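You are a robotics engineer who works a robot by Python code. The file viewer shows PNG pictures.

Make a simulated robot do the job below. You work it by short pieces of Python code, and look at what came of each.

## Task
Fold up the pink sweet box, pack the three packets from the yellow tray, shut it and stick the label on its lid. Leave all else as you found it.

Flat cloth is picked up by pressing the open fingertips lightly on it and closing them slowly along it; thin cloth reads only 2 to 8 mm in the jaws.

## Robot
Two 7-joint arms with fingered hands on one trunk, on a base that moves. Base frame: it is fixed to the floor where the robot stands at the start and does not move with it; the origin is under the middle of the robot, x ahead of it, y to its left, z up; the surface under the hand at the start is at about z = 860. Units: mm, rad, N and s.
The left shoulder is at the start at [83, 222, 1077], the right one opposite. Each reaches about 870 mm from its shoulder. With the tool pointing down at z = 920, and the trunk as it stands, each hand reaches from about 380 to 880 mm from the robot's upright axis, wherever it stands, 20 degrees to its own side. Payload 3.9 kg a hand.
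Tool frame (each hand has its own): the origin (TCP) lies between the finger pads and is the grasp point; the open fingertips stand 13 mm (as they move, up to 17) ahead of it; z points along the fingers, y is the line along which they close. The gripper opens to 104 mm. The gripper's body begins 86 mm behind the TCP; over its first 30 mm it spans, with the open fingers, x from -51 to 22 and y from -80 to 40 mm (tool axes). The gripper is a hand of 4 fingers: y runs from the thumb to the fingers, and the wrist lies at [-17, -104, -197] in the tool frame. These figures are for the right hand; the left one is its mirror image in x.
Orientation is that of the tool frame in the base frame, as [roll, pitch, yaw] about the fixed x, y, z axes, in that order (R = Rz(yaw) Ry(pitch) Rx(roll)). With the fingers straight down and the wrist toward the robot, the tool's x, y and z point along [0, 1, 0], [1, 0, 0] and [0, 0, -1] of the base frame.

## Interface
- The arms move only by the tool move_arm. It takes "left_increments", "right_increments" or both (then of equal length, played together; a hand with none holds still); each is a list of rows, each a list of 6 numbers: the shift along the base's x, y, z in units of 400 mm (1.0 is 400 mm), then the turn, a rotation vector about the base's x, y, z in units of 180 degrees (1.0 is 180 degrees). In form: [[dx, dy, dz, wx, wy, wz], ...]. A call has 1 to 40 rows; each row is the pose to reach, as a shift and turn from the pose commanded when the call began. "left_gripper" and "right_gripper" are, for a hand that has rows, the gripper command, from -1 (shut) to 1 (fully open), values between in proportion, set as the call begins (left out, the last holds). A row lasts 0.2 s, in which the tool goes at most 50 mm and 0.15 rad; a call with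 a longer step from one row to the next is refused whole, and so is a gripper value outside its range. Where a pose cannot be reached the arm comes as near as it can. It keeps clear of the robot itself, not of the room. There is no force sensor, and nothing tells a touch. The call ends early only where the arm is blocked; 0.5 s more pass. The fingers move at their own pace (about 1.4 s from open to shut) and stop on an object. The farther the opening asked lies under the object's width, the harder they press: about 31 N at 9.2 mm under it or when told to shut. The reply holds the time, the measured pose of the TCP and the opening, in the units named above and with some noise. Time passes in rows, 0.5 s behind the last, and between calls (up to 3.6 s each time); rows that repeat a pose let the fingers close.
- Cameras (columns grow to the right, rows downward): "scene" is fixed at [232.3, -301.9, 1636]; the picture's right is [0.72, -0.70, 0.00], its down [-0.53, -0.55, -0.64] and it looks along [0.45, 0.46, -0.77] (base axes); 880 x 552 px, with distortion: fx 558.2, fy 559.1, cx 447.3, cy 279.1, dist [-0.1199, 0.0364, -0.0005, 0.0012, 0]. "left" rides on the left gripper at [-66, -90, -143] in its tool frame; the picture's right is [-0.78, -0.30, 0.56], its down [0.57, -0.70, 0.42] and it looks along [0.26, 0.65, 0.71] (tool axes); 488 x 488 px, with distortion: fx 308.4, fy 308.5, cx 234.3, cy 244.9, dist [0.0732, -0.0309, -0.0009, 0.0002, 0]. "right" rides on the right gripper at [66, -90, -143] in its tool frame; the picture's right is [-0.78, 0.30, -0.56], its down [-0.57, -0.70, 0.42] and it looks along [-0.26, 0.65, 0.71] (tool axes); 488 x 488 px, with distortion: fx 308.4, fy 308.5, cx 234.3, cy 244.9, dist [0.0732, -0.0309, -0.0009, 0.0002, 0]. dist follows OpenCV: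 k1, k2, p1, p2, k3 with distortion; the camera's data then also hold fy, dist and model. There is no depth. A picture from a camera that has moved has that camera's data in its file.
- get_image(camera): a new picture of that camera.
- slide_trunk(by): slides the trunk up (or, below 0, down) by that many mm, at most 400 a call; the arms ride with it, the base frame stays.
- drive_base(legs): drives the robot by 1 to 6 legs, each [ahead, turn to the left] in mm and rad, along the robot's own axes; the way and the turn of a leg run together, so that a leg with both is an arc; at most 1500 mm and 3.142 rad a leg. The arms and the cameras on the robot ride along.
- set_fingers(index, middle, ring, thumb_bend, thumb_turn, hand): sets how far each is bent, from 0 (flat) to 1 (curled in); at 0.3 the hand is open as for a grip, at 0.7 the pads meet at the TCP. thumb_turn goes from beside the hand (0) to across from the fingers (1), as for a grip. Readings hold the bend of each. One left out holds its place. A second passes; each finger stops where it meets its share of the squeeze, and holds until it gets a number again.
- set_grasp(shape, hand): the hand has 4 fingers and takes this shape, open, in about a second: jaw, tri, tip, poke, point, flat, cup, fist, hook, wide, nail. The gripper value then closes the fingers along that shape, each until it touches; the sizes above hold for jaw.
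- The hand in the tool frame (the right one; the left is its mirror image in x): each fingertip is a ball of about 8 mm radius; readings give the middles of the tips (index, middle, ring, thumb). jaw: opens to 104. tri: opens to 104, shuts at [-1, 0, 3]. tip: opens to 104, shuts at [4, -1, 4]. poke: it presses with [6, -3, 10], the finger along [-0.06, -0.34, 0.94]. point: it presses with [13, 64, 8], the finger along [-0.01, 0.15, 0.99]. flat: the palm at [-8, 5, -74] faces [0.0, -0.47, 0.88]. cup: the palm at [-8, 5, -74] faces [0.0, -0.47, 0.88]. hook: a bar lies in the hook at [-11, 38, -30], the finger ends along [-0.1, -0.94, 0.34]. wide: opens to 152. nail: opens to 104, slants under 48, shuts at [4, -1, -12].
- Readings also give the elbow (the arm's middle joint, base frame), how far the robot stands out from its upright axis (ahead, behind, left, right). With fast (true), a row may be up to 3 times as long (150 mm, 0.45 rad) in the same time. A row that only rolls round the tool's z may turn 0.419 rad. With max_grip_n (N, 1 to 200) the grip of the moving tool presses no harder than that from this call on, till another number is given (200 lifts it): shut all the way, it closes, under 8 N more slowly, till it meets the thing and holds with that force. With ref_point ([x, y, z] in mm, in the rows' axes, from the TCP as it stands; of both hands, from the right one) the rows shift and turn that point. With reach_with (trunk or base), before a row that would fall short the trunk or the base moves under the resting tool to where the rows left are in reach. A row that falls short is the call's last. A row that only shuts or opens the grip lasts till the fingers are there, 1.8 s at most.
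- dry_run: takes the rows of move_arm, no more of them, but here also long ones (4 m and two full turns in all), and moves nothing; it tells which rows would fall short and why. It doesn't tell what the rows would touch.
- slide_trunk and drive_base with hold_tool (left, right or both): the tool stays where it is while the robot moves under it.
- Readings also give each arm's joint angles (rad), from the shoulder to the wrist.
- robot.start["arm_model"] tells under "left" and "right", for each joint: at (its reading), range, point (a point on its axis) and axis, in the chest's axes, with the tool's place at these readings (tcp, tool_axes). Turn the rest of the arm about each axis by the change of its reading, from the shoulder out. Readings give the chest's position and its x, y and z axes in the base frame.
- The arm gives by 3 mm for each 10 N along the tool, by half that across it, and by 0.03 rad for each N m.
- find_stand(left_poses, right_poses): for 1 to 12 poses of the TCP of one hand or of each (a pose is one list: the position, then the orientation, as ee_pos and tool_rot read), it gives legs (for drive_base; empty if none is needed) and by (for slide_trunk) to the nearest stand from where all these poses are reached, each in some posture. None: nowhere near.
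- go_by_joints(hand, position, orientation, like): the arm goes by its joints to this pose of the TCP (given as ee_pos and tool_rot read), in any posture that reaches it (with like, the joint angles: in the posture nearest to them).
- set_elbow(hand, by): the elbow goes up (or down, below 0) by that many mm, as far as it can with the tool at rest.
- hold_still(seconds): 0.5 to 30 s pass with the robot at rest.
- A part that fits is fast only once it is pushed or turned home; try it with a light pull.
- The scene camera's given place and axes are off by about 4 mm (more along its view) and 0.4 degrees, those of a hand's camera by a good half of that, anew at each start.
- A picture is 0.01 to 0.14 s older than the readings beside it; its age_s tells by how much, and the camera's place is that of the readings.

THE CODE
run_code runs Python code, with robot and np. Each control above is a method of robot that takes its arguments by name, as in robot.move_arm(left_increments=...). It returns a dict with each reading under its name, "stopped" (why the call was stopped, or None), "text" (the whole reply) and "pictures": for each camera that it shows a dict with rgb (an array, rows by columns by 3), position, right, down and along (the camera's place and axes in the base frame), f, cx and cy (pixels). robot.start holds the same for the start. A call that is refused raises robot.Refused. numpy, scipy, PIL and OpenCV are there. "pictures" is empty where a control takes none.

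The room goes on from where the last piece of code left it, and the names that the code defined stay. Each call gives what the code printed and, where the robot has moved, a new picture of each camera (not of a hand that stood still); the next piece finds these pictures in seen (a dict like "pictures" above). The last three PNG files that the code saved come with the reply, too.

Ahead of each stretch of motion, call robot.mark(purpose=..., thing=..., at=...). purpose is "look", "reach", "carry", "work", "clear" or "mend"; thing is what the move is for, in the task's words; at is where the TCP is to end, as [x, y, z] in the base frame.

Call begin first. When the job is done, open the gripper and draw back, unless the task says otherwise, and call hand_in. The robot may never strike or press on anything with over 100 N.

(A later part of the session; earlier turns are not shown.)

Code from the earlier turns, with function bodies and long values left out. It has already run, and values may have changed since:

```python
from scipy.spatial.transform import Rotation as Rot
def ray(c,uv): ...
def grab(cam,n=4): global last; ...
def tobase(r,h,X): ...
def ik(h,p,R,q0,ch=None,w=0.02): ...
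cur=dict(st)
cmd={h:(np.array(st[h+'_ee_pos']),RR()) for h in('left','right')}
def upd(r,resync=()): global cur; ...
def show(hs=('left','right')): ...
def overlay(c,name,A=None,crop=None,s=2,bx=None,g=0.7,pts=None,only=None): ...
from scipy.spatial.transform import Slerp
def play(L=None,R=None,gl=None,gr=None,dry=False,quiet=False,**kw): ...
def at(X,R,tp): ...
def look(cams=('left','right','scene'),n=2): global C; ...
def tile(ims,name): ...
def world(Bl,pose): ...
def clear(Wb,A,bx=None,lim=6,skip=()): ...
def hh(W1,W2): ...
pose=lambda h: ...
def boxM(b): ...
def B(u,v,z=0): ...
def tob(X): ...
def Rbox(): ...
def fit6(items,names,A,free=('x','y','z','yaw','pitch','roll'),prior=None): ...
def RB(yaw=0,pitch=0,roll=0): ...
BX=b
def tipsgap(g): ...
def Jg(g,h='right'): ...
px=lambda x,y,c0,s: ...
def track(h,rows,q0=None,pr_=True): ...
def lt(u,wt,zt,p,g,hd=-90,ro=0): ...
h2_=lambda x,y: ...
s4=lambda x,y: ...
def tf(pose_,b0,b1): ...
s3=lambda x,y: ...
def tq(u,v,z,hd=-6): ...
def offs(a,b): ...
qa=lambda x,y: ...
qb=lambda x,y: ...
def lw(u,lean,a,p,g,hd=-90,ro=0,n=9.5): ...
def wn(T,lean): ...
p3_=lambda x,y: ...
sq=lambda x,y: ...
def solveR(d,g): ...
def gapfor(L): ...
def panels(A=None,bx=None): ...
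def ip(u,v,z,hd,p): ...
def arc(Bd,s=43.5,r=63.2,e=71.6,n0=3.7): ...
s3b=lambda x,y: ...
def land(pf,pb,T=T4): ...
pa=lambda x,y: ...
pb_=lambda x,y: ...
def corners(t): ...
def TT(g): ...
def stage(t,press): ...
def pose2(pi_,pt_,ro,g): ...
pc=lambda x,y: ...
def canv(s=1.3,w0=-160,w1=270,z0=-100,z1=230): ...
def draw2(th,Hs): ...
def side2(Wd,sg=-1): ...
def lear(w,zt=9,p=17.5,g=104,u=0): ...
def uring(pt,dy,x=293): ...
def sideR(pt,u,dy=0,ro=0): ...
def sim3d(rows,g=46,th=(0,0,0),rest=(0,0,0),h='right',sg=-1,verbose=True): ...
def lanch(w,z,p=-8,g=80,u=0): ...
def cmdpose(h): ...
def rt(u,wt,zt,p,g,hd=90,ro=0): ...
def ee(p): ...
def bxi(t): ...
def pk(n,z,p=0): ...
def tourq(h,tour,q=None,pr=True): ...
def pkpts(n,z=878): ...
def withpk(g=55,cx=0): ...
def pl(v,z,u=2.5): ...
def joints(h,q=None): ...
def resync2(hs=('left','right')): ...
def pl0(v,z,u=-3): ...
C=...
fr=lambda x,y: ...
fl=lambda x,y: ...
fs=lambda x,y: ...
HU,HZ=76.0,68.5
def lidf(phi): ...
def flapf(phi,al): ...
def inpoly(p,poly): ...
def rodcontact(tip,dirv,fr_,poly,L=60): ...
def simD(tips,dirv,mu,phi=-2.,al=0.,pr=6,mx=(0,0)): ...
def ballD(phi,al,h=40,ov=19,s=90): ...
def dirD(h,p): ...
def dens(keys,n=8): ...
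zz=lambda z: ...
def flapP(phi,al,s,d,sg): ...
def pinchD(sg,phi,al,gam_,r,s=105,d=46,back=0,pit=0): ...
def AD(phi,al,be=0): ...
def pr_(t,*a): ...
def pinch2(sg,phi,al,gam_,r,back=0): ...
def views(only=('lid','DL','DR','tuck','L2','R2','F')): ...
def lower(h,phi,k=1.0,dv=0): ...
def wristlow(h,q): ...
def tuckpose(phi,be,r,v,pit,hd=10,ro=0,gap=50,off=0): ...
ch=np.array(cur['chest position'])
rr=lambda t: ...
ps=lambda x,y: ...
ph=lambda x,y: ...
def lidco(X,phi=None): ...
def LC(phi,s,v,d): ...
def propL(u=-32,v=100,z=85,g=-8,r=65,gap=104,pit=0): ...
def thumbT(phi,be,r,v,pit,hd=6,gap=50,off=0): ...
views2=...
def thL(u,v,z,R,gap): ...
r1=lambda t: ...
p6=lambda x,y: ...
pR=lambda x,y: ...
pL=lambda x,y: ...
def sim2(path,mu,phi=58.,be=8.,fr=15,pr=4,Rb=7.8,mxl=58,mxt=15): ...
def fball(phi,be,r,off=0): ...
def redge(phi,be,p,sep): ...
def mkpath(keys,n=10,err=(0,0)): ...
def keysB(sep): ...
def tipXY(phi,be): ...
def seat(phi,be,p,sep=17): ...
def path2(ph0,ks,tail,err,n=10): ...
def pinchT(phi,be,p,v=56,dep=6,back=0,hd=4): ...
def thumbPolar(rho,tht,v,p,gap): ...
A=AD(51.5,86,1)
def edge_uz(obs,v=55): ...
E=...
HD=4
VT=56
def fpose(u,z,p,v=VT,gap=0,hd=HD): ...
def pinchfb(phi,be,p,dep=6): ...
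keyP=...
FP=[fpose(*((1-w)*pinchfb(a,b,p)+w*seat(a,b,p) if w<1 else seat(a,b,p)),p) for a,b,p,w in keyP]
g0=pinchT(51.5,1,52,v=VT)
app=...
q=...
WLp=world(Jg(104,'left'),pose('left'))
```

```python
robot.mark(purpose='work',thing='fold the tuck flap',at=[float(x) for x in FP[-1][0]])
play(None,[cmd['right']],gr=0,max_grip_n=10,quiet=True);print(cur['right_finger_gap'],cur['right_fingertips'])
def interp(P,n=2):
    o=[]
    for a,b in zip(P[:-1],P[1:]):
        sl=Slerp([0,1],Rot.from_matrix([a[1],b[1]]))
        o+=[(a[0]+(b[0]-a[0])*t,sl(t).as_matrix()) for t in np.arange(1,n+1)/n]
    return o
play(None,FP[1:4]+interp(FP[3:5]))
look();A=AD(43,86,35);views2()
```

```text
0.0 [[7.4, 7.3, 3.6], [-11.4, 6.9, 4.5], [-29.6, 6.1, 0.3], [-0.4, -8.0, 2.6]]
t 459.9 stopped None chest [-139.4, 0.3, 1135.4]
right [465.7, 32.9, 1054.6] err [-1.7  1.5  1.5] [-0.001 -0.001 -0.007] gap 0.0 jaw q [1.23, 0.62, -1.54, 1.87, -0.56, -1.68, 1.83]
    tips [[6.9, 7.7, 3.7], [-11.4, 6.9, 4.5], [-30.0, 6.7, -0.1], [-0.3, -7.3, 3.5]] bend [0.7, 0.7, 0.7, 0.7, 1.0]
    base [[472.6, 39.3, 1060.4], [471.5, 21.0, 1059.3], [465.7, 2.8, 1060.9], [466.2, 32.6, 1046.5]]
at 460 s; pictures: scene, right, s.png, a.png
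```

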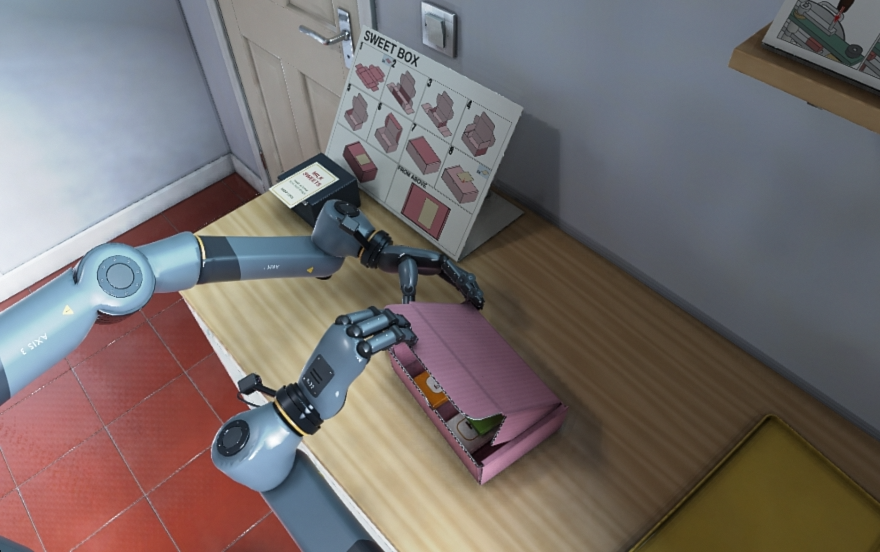

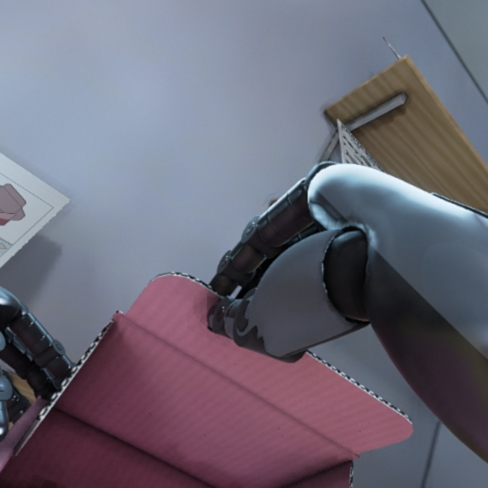

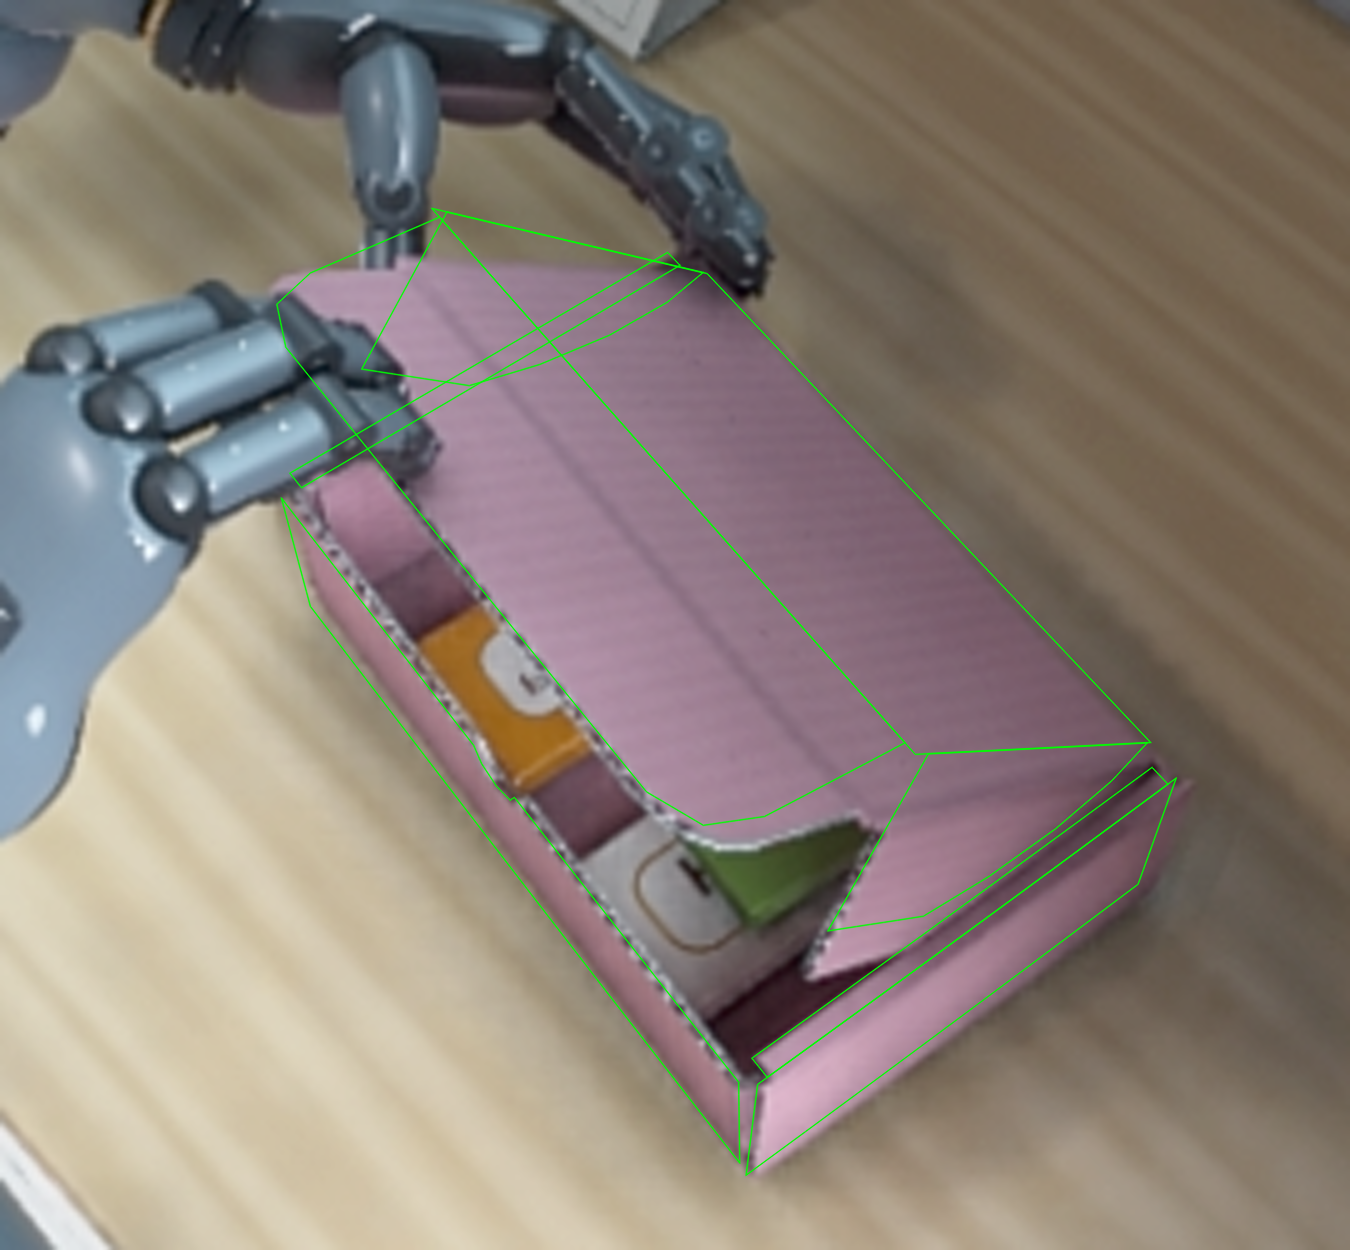

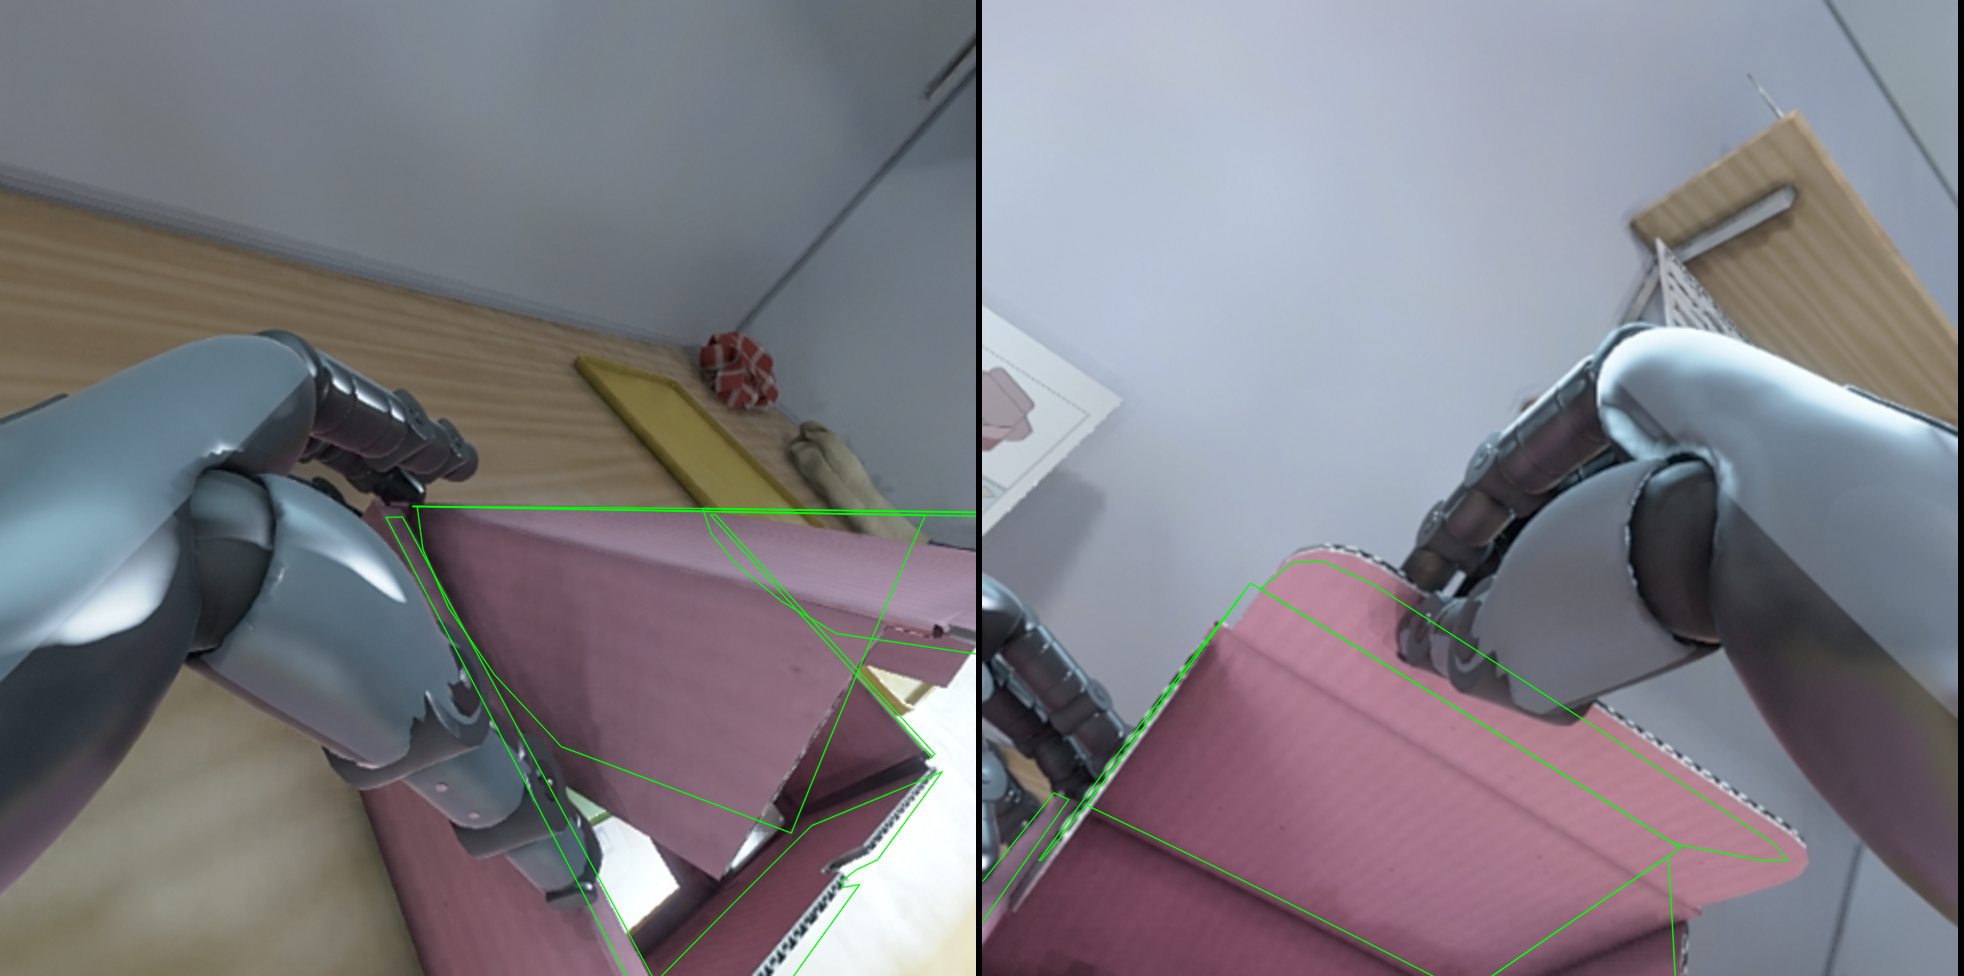

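```python
sc,lc,rc=C['scene'],C['left'],C['right']
it=[(sc,'R1',0,ps(760,1170)),(sc,'R1',2,ps(1190,782)),(sc,'F',8,ps(757,1077)),(sc,'DR',5,ps(812,975)),(sc,'lid',3,ps(868,820)),(sc,'tuck',5,ps(665,808)),(sc,'F',2,ps(295,495)),
(lc,'DL',5,ph(722,878)),(lc,'lid',2,ph(940,636)),(lc,'F',8,ph(930,770)),(lc,'F',5,ph(823,864)),(rc,'lid',2,ph(1220-982,630)),(rc,'DL',5,ph(1020-982,907)),(rc,'lid',3,ph(1700-982,916)),(rc,'tuck',5,ph(1755-982,803)),(rc,'tuck',4,ph(1392-982,576))]
it=[i for i in it if i[1]!='tuck']
A1,B1=fit6(it,['lid','DL','DR','F'],AD(51,86,8),free=('x','y','yaw'),prior={'F':(87,1)})
BX.update(B1);A=A1
E=edge_uz([(rc,[ph(x-982,y) for x,y in((1360,555),(1395,574),(1610,708),(1700,765),(1770,812))]),(sc,[ps(x,y) for x,y in((432,530),(500,615),(580,715),(665,812))])]);print(E)
ph_=A['lid']+A['B']-90;h_=LC(ph_,146,0,0);d_=E-h_[[0,2]];print('phi',ph_,'len',np.hypot(*d_),'psi',np.degrees(np.arctan2(-d_[0],d_[1])))
A['tuck']=np.degrees(np.arctan2(-d_[0],d_[1]))-ph_+1.4;views2()
print(lidco(tobase(cur,'right',cur['right_fingertips'])).tolist(),lidco(B(E[0],55,E[1])),tob(tobase(cur,'left',cur['left_fingertips'])).tolist());show(['left'])
```

```text
{'lid': 55.1, 'DL': 87.6, 'DR': 86.6, 'F': 87.9} {'x': 544.4, 'y': -37.8, 'z': 862.4, 'yaw': -8.9, 'pitch': 0.0, 'roll': 0.0} res [ 1.2  0.6  1.1  0.   1.   1.5  2.1  2.9  4.5  3.7  1.9 34.1  4.2]
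[-91.4166443 193.6072165]
phi 52.775792276441564 len 63.01317696493378 psi 54.282269686675946
[[204.9, 65.0, -7.0], [202.8, 46.7, -7.2], [206.0, 27.9, -6.7], [200.6, 57.3, 7.2]] [[209.   55.    1.7]] [[78.1, 91.8, 87.1], [82.6, 98.9, 66.7], [85.3, 110.9, 44.1], [-35.1, 123.1, 77.1]]
t 459.9 stopped None chest [-139.4, 0.3, 1135.4]
left [585.2, 68.1, 939.4] err [ 0.2 -1.7 -0. ] [-0.004  0.002  0.001] gap 99.1 jaw q [1.38, 0.65, -2.06, 0.69, 0.63, 1.04, 2.43]
    tips [[-12.1, 57.0, 2.9], [9.8, 59.9, 3.1], [35.4, 60.0, 0.1], [-0.3, -60.3, 0.6]] bend [0.31, 0.3, 0.3, 0.14, 0.97]
    base [[635.7, 40.8, 949.5], [641.3, 47.1, 929.1], [645.8, 58.5, 906.5], [528.7, 89.3, 939.5]]
at 460 s; pictures: s.png, a.png
```

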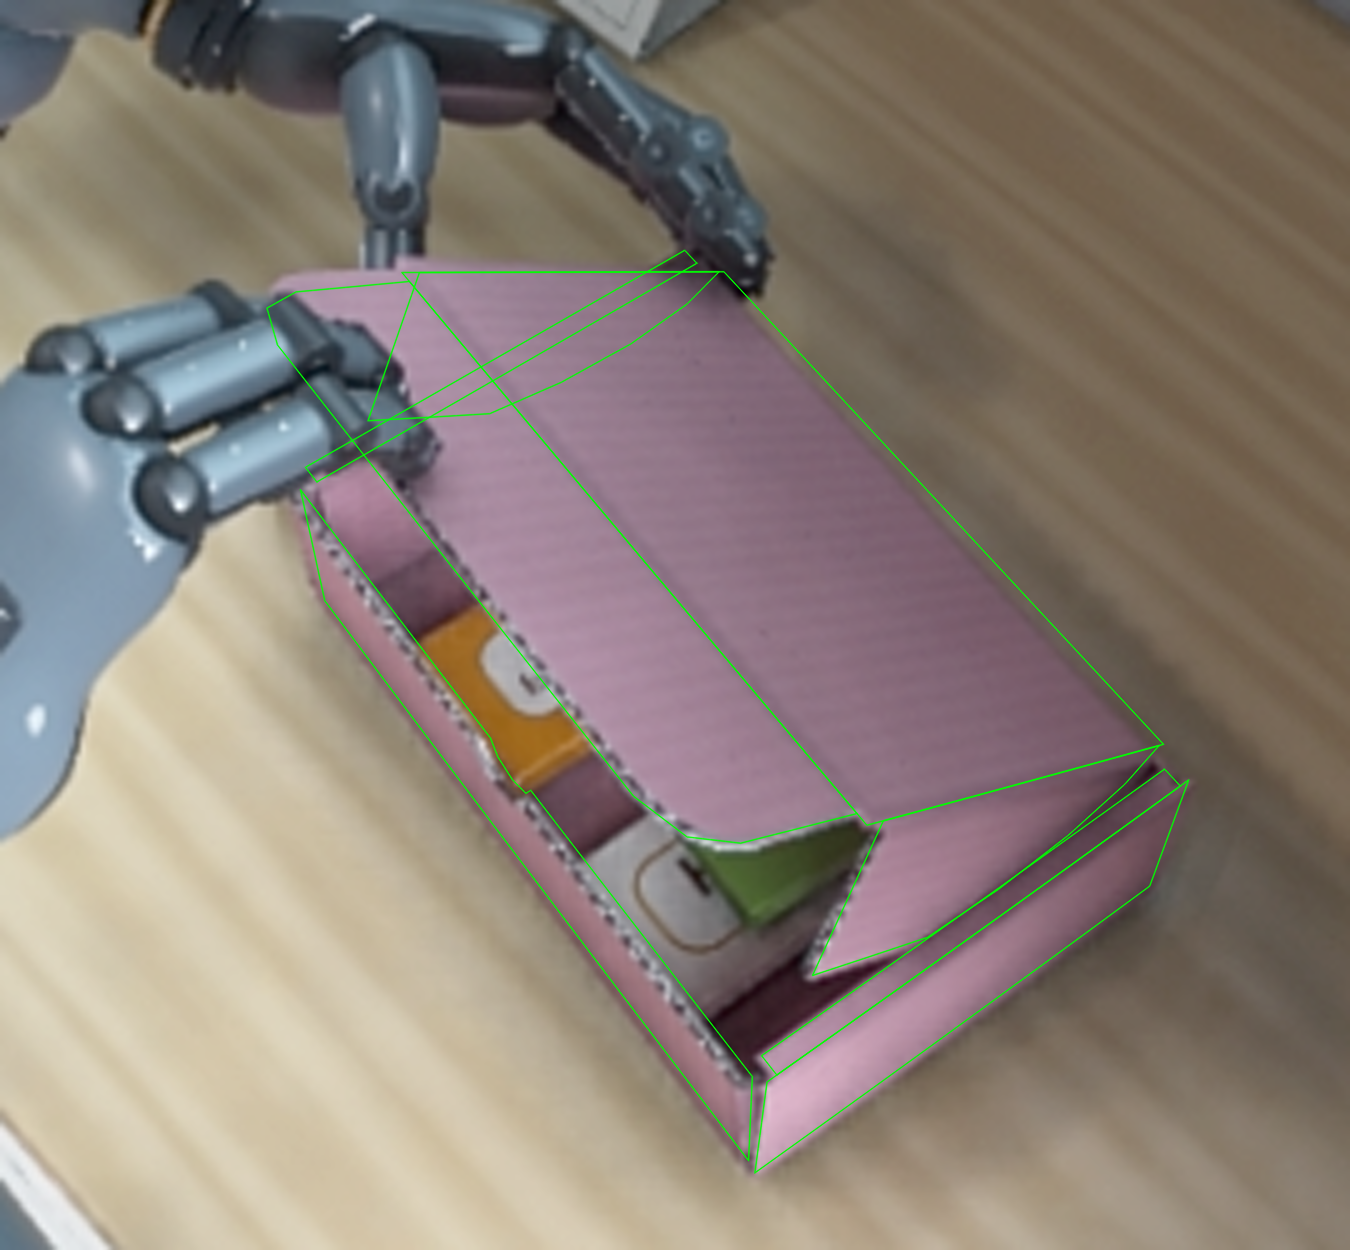

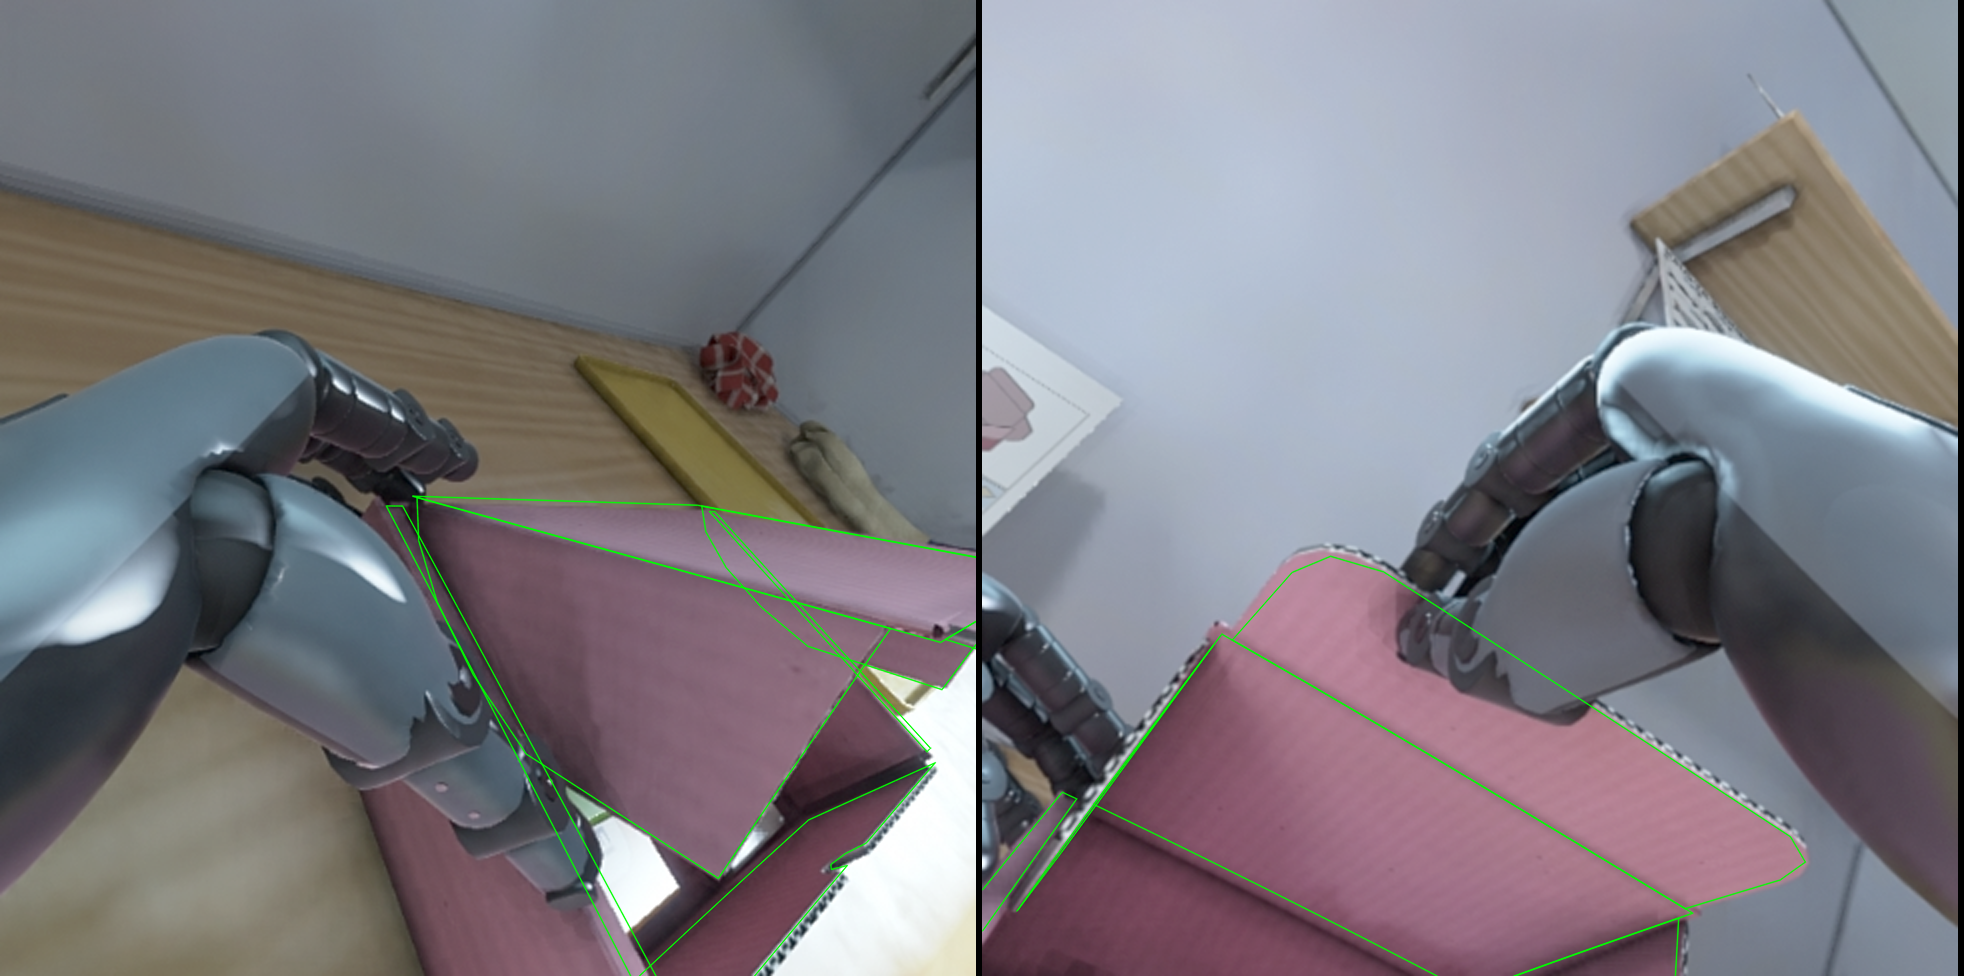

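```python
BX.update(x=543.6,y=-37.0,yaw=-8.6)
keyP=[(51,8,71),(49,16,74),(47,26,77),(45.5,36,79),(44.5,44,80),(44,51,80)]
FP=[fpose(*pinchfb(a,b,p,6.5),p,v=56.5) for a,b,p in keyP]
print(tob(cmd['right'][0]),[tob(p[0])[0].tolist() for p in FP])
l0=cmd['left'];rL=[(l0[0]+Rbox()@[-d,0,0],l0[1]) for d in(.5,1,1.7,2.4,3,3)]
q=np.array(cur['right_joint angles']);q=track('right',FP,pr_=False);print(q.round(2),wristlow('right',q))
if play(rL,FP,dry=True):
    play(None,[cmd['right']],gr=0,max_grip_n=30,quiet=True)
    play(rL,FP)
    look();A=AD(45,86,42);views2();print(lidco(tobase(cur,'right',cur['right_fingertips'])).tolist())
```

```text
[[-85.5  56.2 190.7]] [[-88.7, 56.1, 192.7], [-88.5, 56.1, 191.2], [-88.2, 56.1, 187.4], [-87.6, 56.1, 181.9], [-86.6, 56.1, 176.9], [-85.6, 56.1, 171.6]]
[ 1.21  0.57 -1.65  1.7  -0.78 -1.73  1.96] (np.float64(11.2), array([254.,  32., 967.]))
every row is in reach
t 462.0 stopped None chest [-141.7, 1.0, 1135.8]
left [582.3, 71.6, 938.5] err [ 0.3  1.4 -0.9] [-0.002 -0.001  0.007] gap 99.1 jaw q [1.38, 0.67, -2.05, 0.73, 0.63, 1.02, 2.42]
    tips [[-12.1, 57.0, 2.9], [10.4, 64.6, 3.0], [35.3, 62.2, 0.5], [-0.3, -60.3, 0.6]] bend [0.31, 0.28, 0.28, 0.06, 0.97]
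    base [[633.0, 44.5, 948.7], [643.1, 49.6, 927.8], [645.0, 61.3, 905.7], [525.7, 92.5, 938.5]]
right [460.3, 32.1, 1038.1] err [-7.1  0.8  4.1] [ 0.001 -0.005 -0.003] gap 0.0 jaw q [1.21, 0.56, -1.65, 1.72, -0.79, -1.75, 1.95]
    tips [[7.2, 7.6, 3.7], [-11.4, 6.9, 4.5], [-29.8, 7.4, 0.6], [-0.2, -5.2, 1.8]] bend [0.7, 0.7, 0.7, 0.71, 1.0]
    base [[465.8, 38.9, 1045.0], [464.9, 20.3, 1044.1], [459.7, 2.2, 1045.3], [461.2, 31.8, 1032.7]]
[[196.9, 63.4, 35.5], [194.8, 44.9, 34.7], [197.5, 26.3, 35.7], [190.6, 55.7, 46.7]]
at 462 s; pictures: scene, right, s.png, a.png
```

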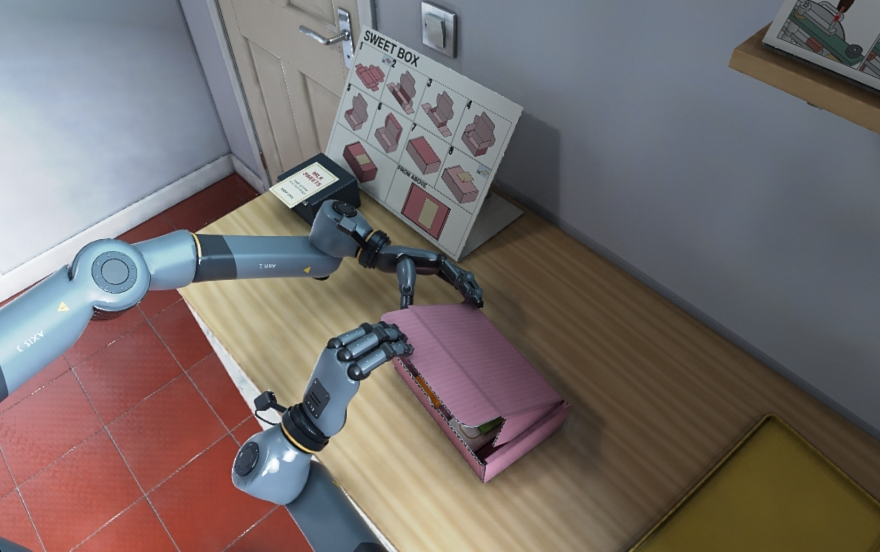

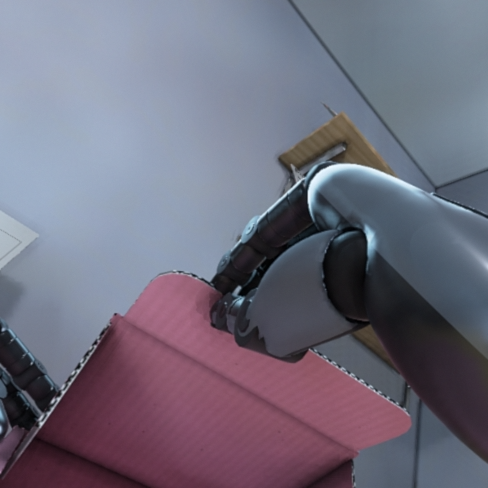

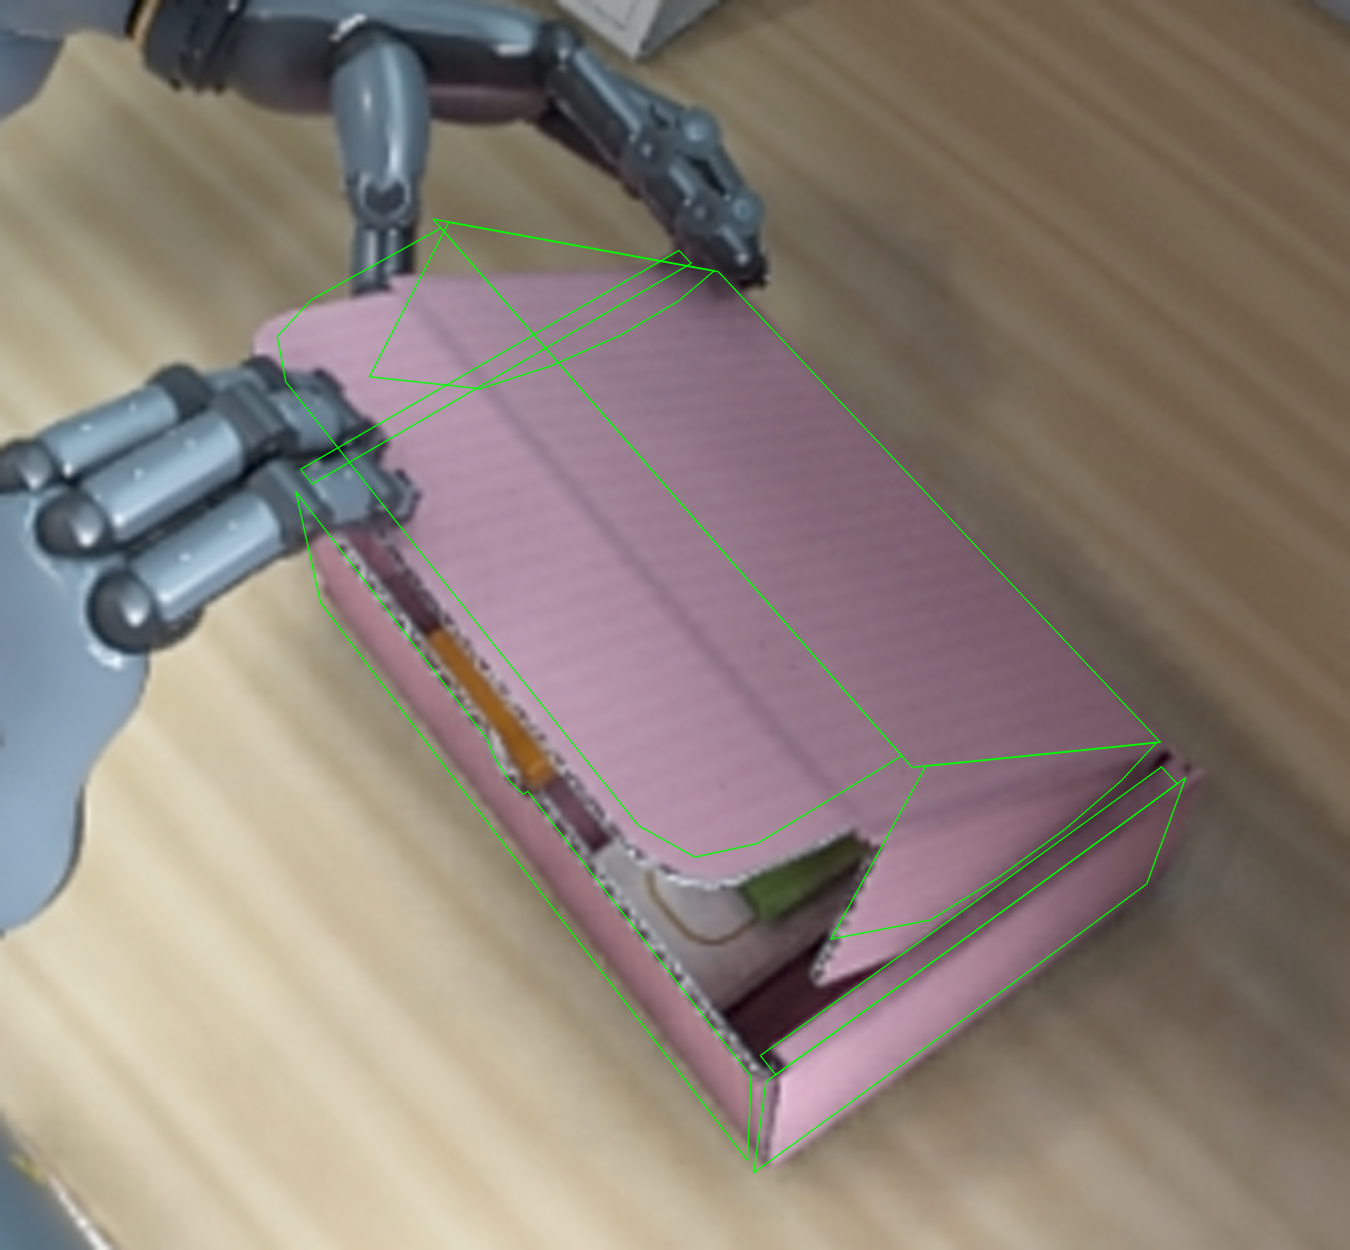

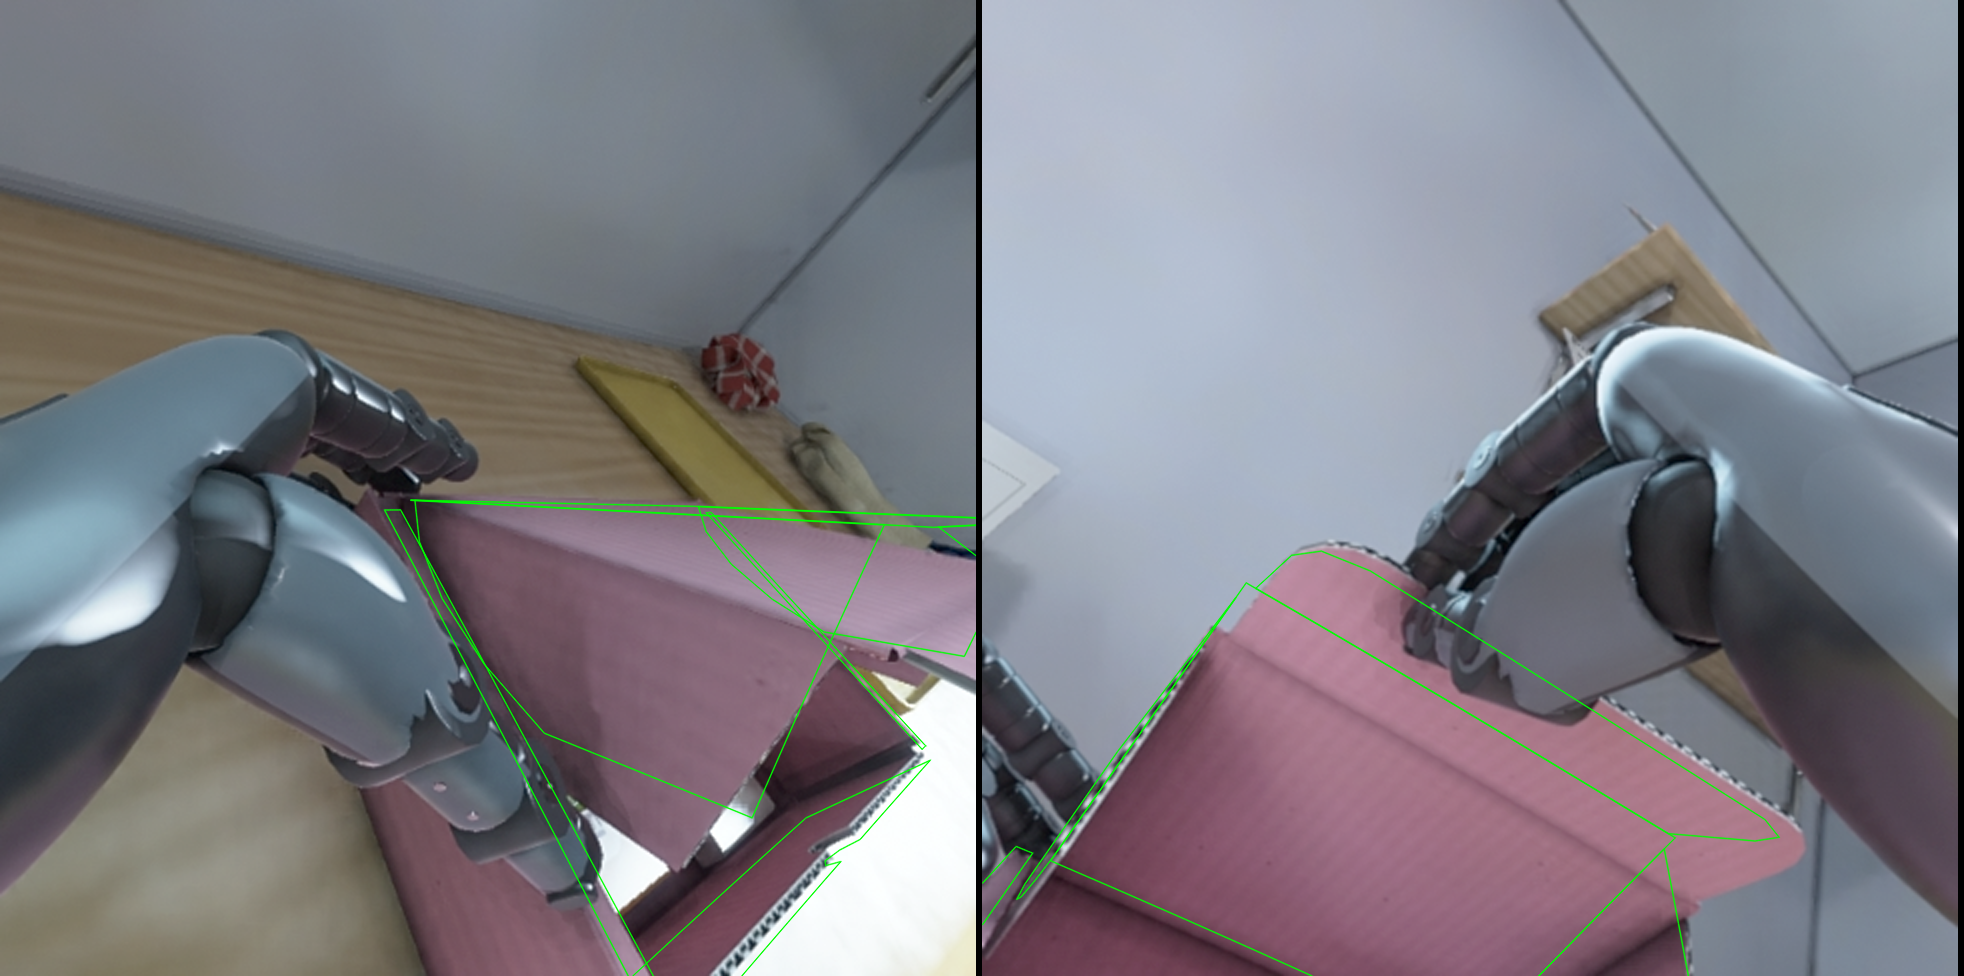

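```python
look(n=2);upd(last) if 'right_ee_pos' in last else None;show()
A=AD(54,86,10)
overlay(C['scene'],'s.png',None,crop=(360,280,580,495),s=6,g=0.6)
tile([overlay(C['left'],None,None,crop=(160,200,488,488),s=3,g=0.6),overlay(C['right'],None,None,crop=(0,200,430,488),s=2,g=0.6)],'a.png')
```

```text
t 462.0 stopped None chest [-141.7, 1.0, 1135.8]
left [582.3, 71.6, 938.5] err [ 0.3  1.4 -0.9] [-0.002 -0.001  0.007] gap 99.1 jaw q [1.38, 0.67, -2.05, 0.73, 0.63, 1.02, 2.42]
    tips [[-12.1, 57.0, 2.9], [10.4, 64.6, 3.0], [35.3, 62.2, 0.5], [-0.3, -60.3, 0.6]] bend [0.31, 0.28, 0.28, 0.06, 0.97]
    base [[633.0, 44.5, 948.7], [643.1, 49.6, 927.8], [645.0, 61.3, 905.7], [525.7, 92.5, 938.5]]
right [460.3, 32.1, 1038.1] err [-7.1  0.8  4.1] [ 0.001 -0.005 -0.003] gap 0.0 jaw q [1.21, 0.56, -1.65, 1.72, -0.79, -1.75, 1.95]
    tips [[7.2, 7.6, 3.7], [-11.4, 6.9, 4.5], [-29.8, 7.4, 0.6], [-0.2, -5.2, 1.8]] bend [0.7, 0.7, 0.7, 0.71, 1.0]
    base [[465.8, 38.9, 1045.0], [464.9, 20.3, 1044.1], [459.7, 2.2, 1045.3], [461.2, 31.8, 1032.7]]
at 462 s; pictures: s.png, a.png
```

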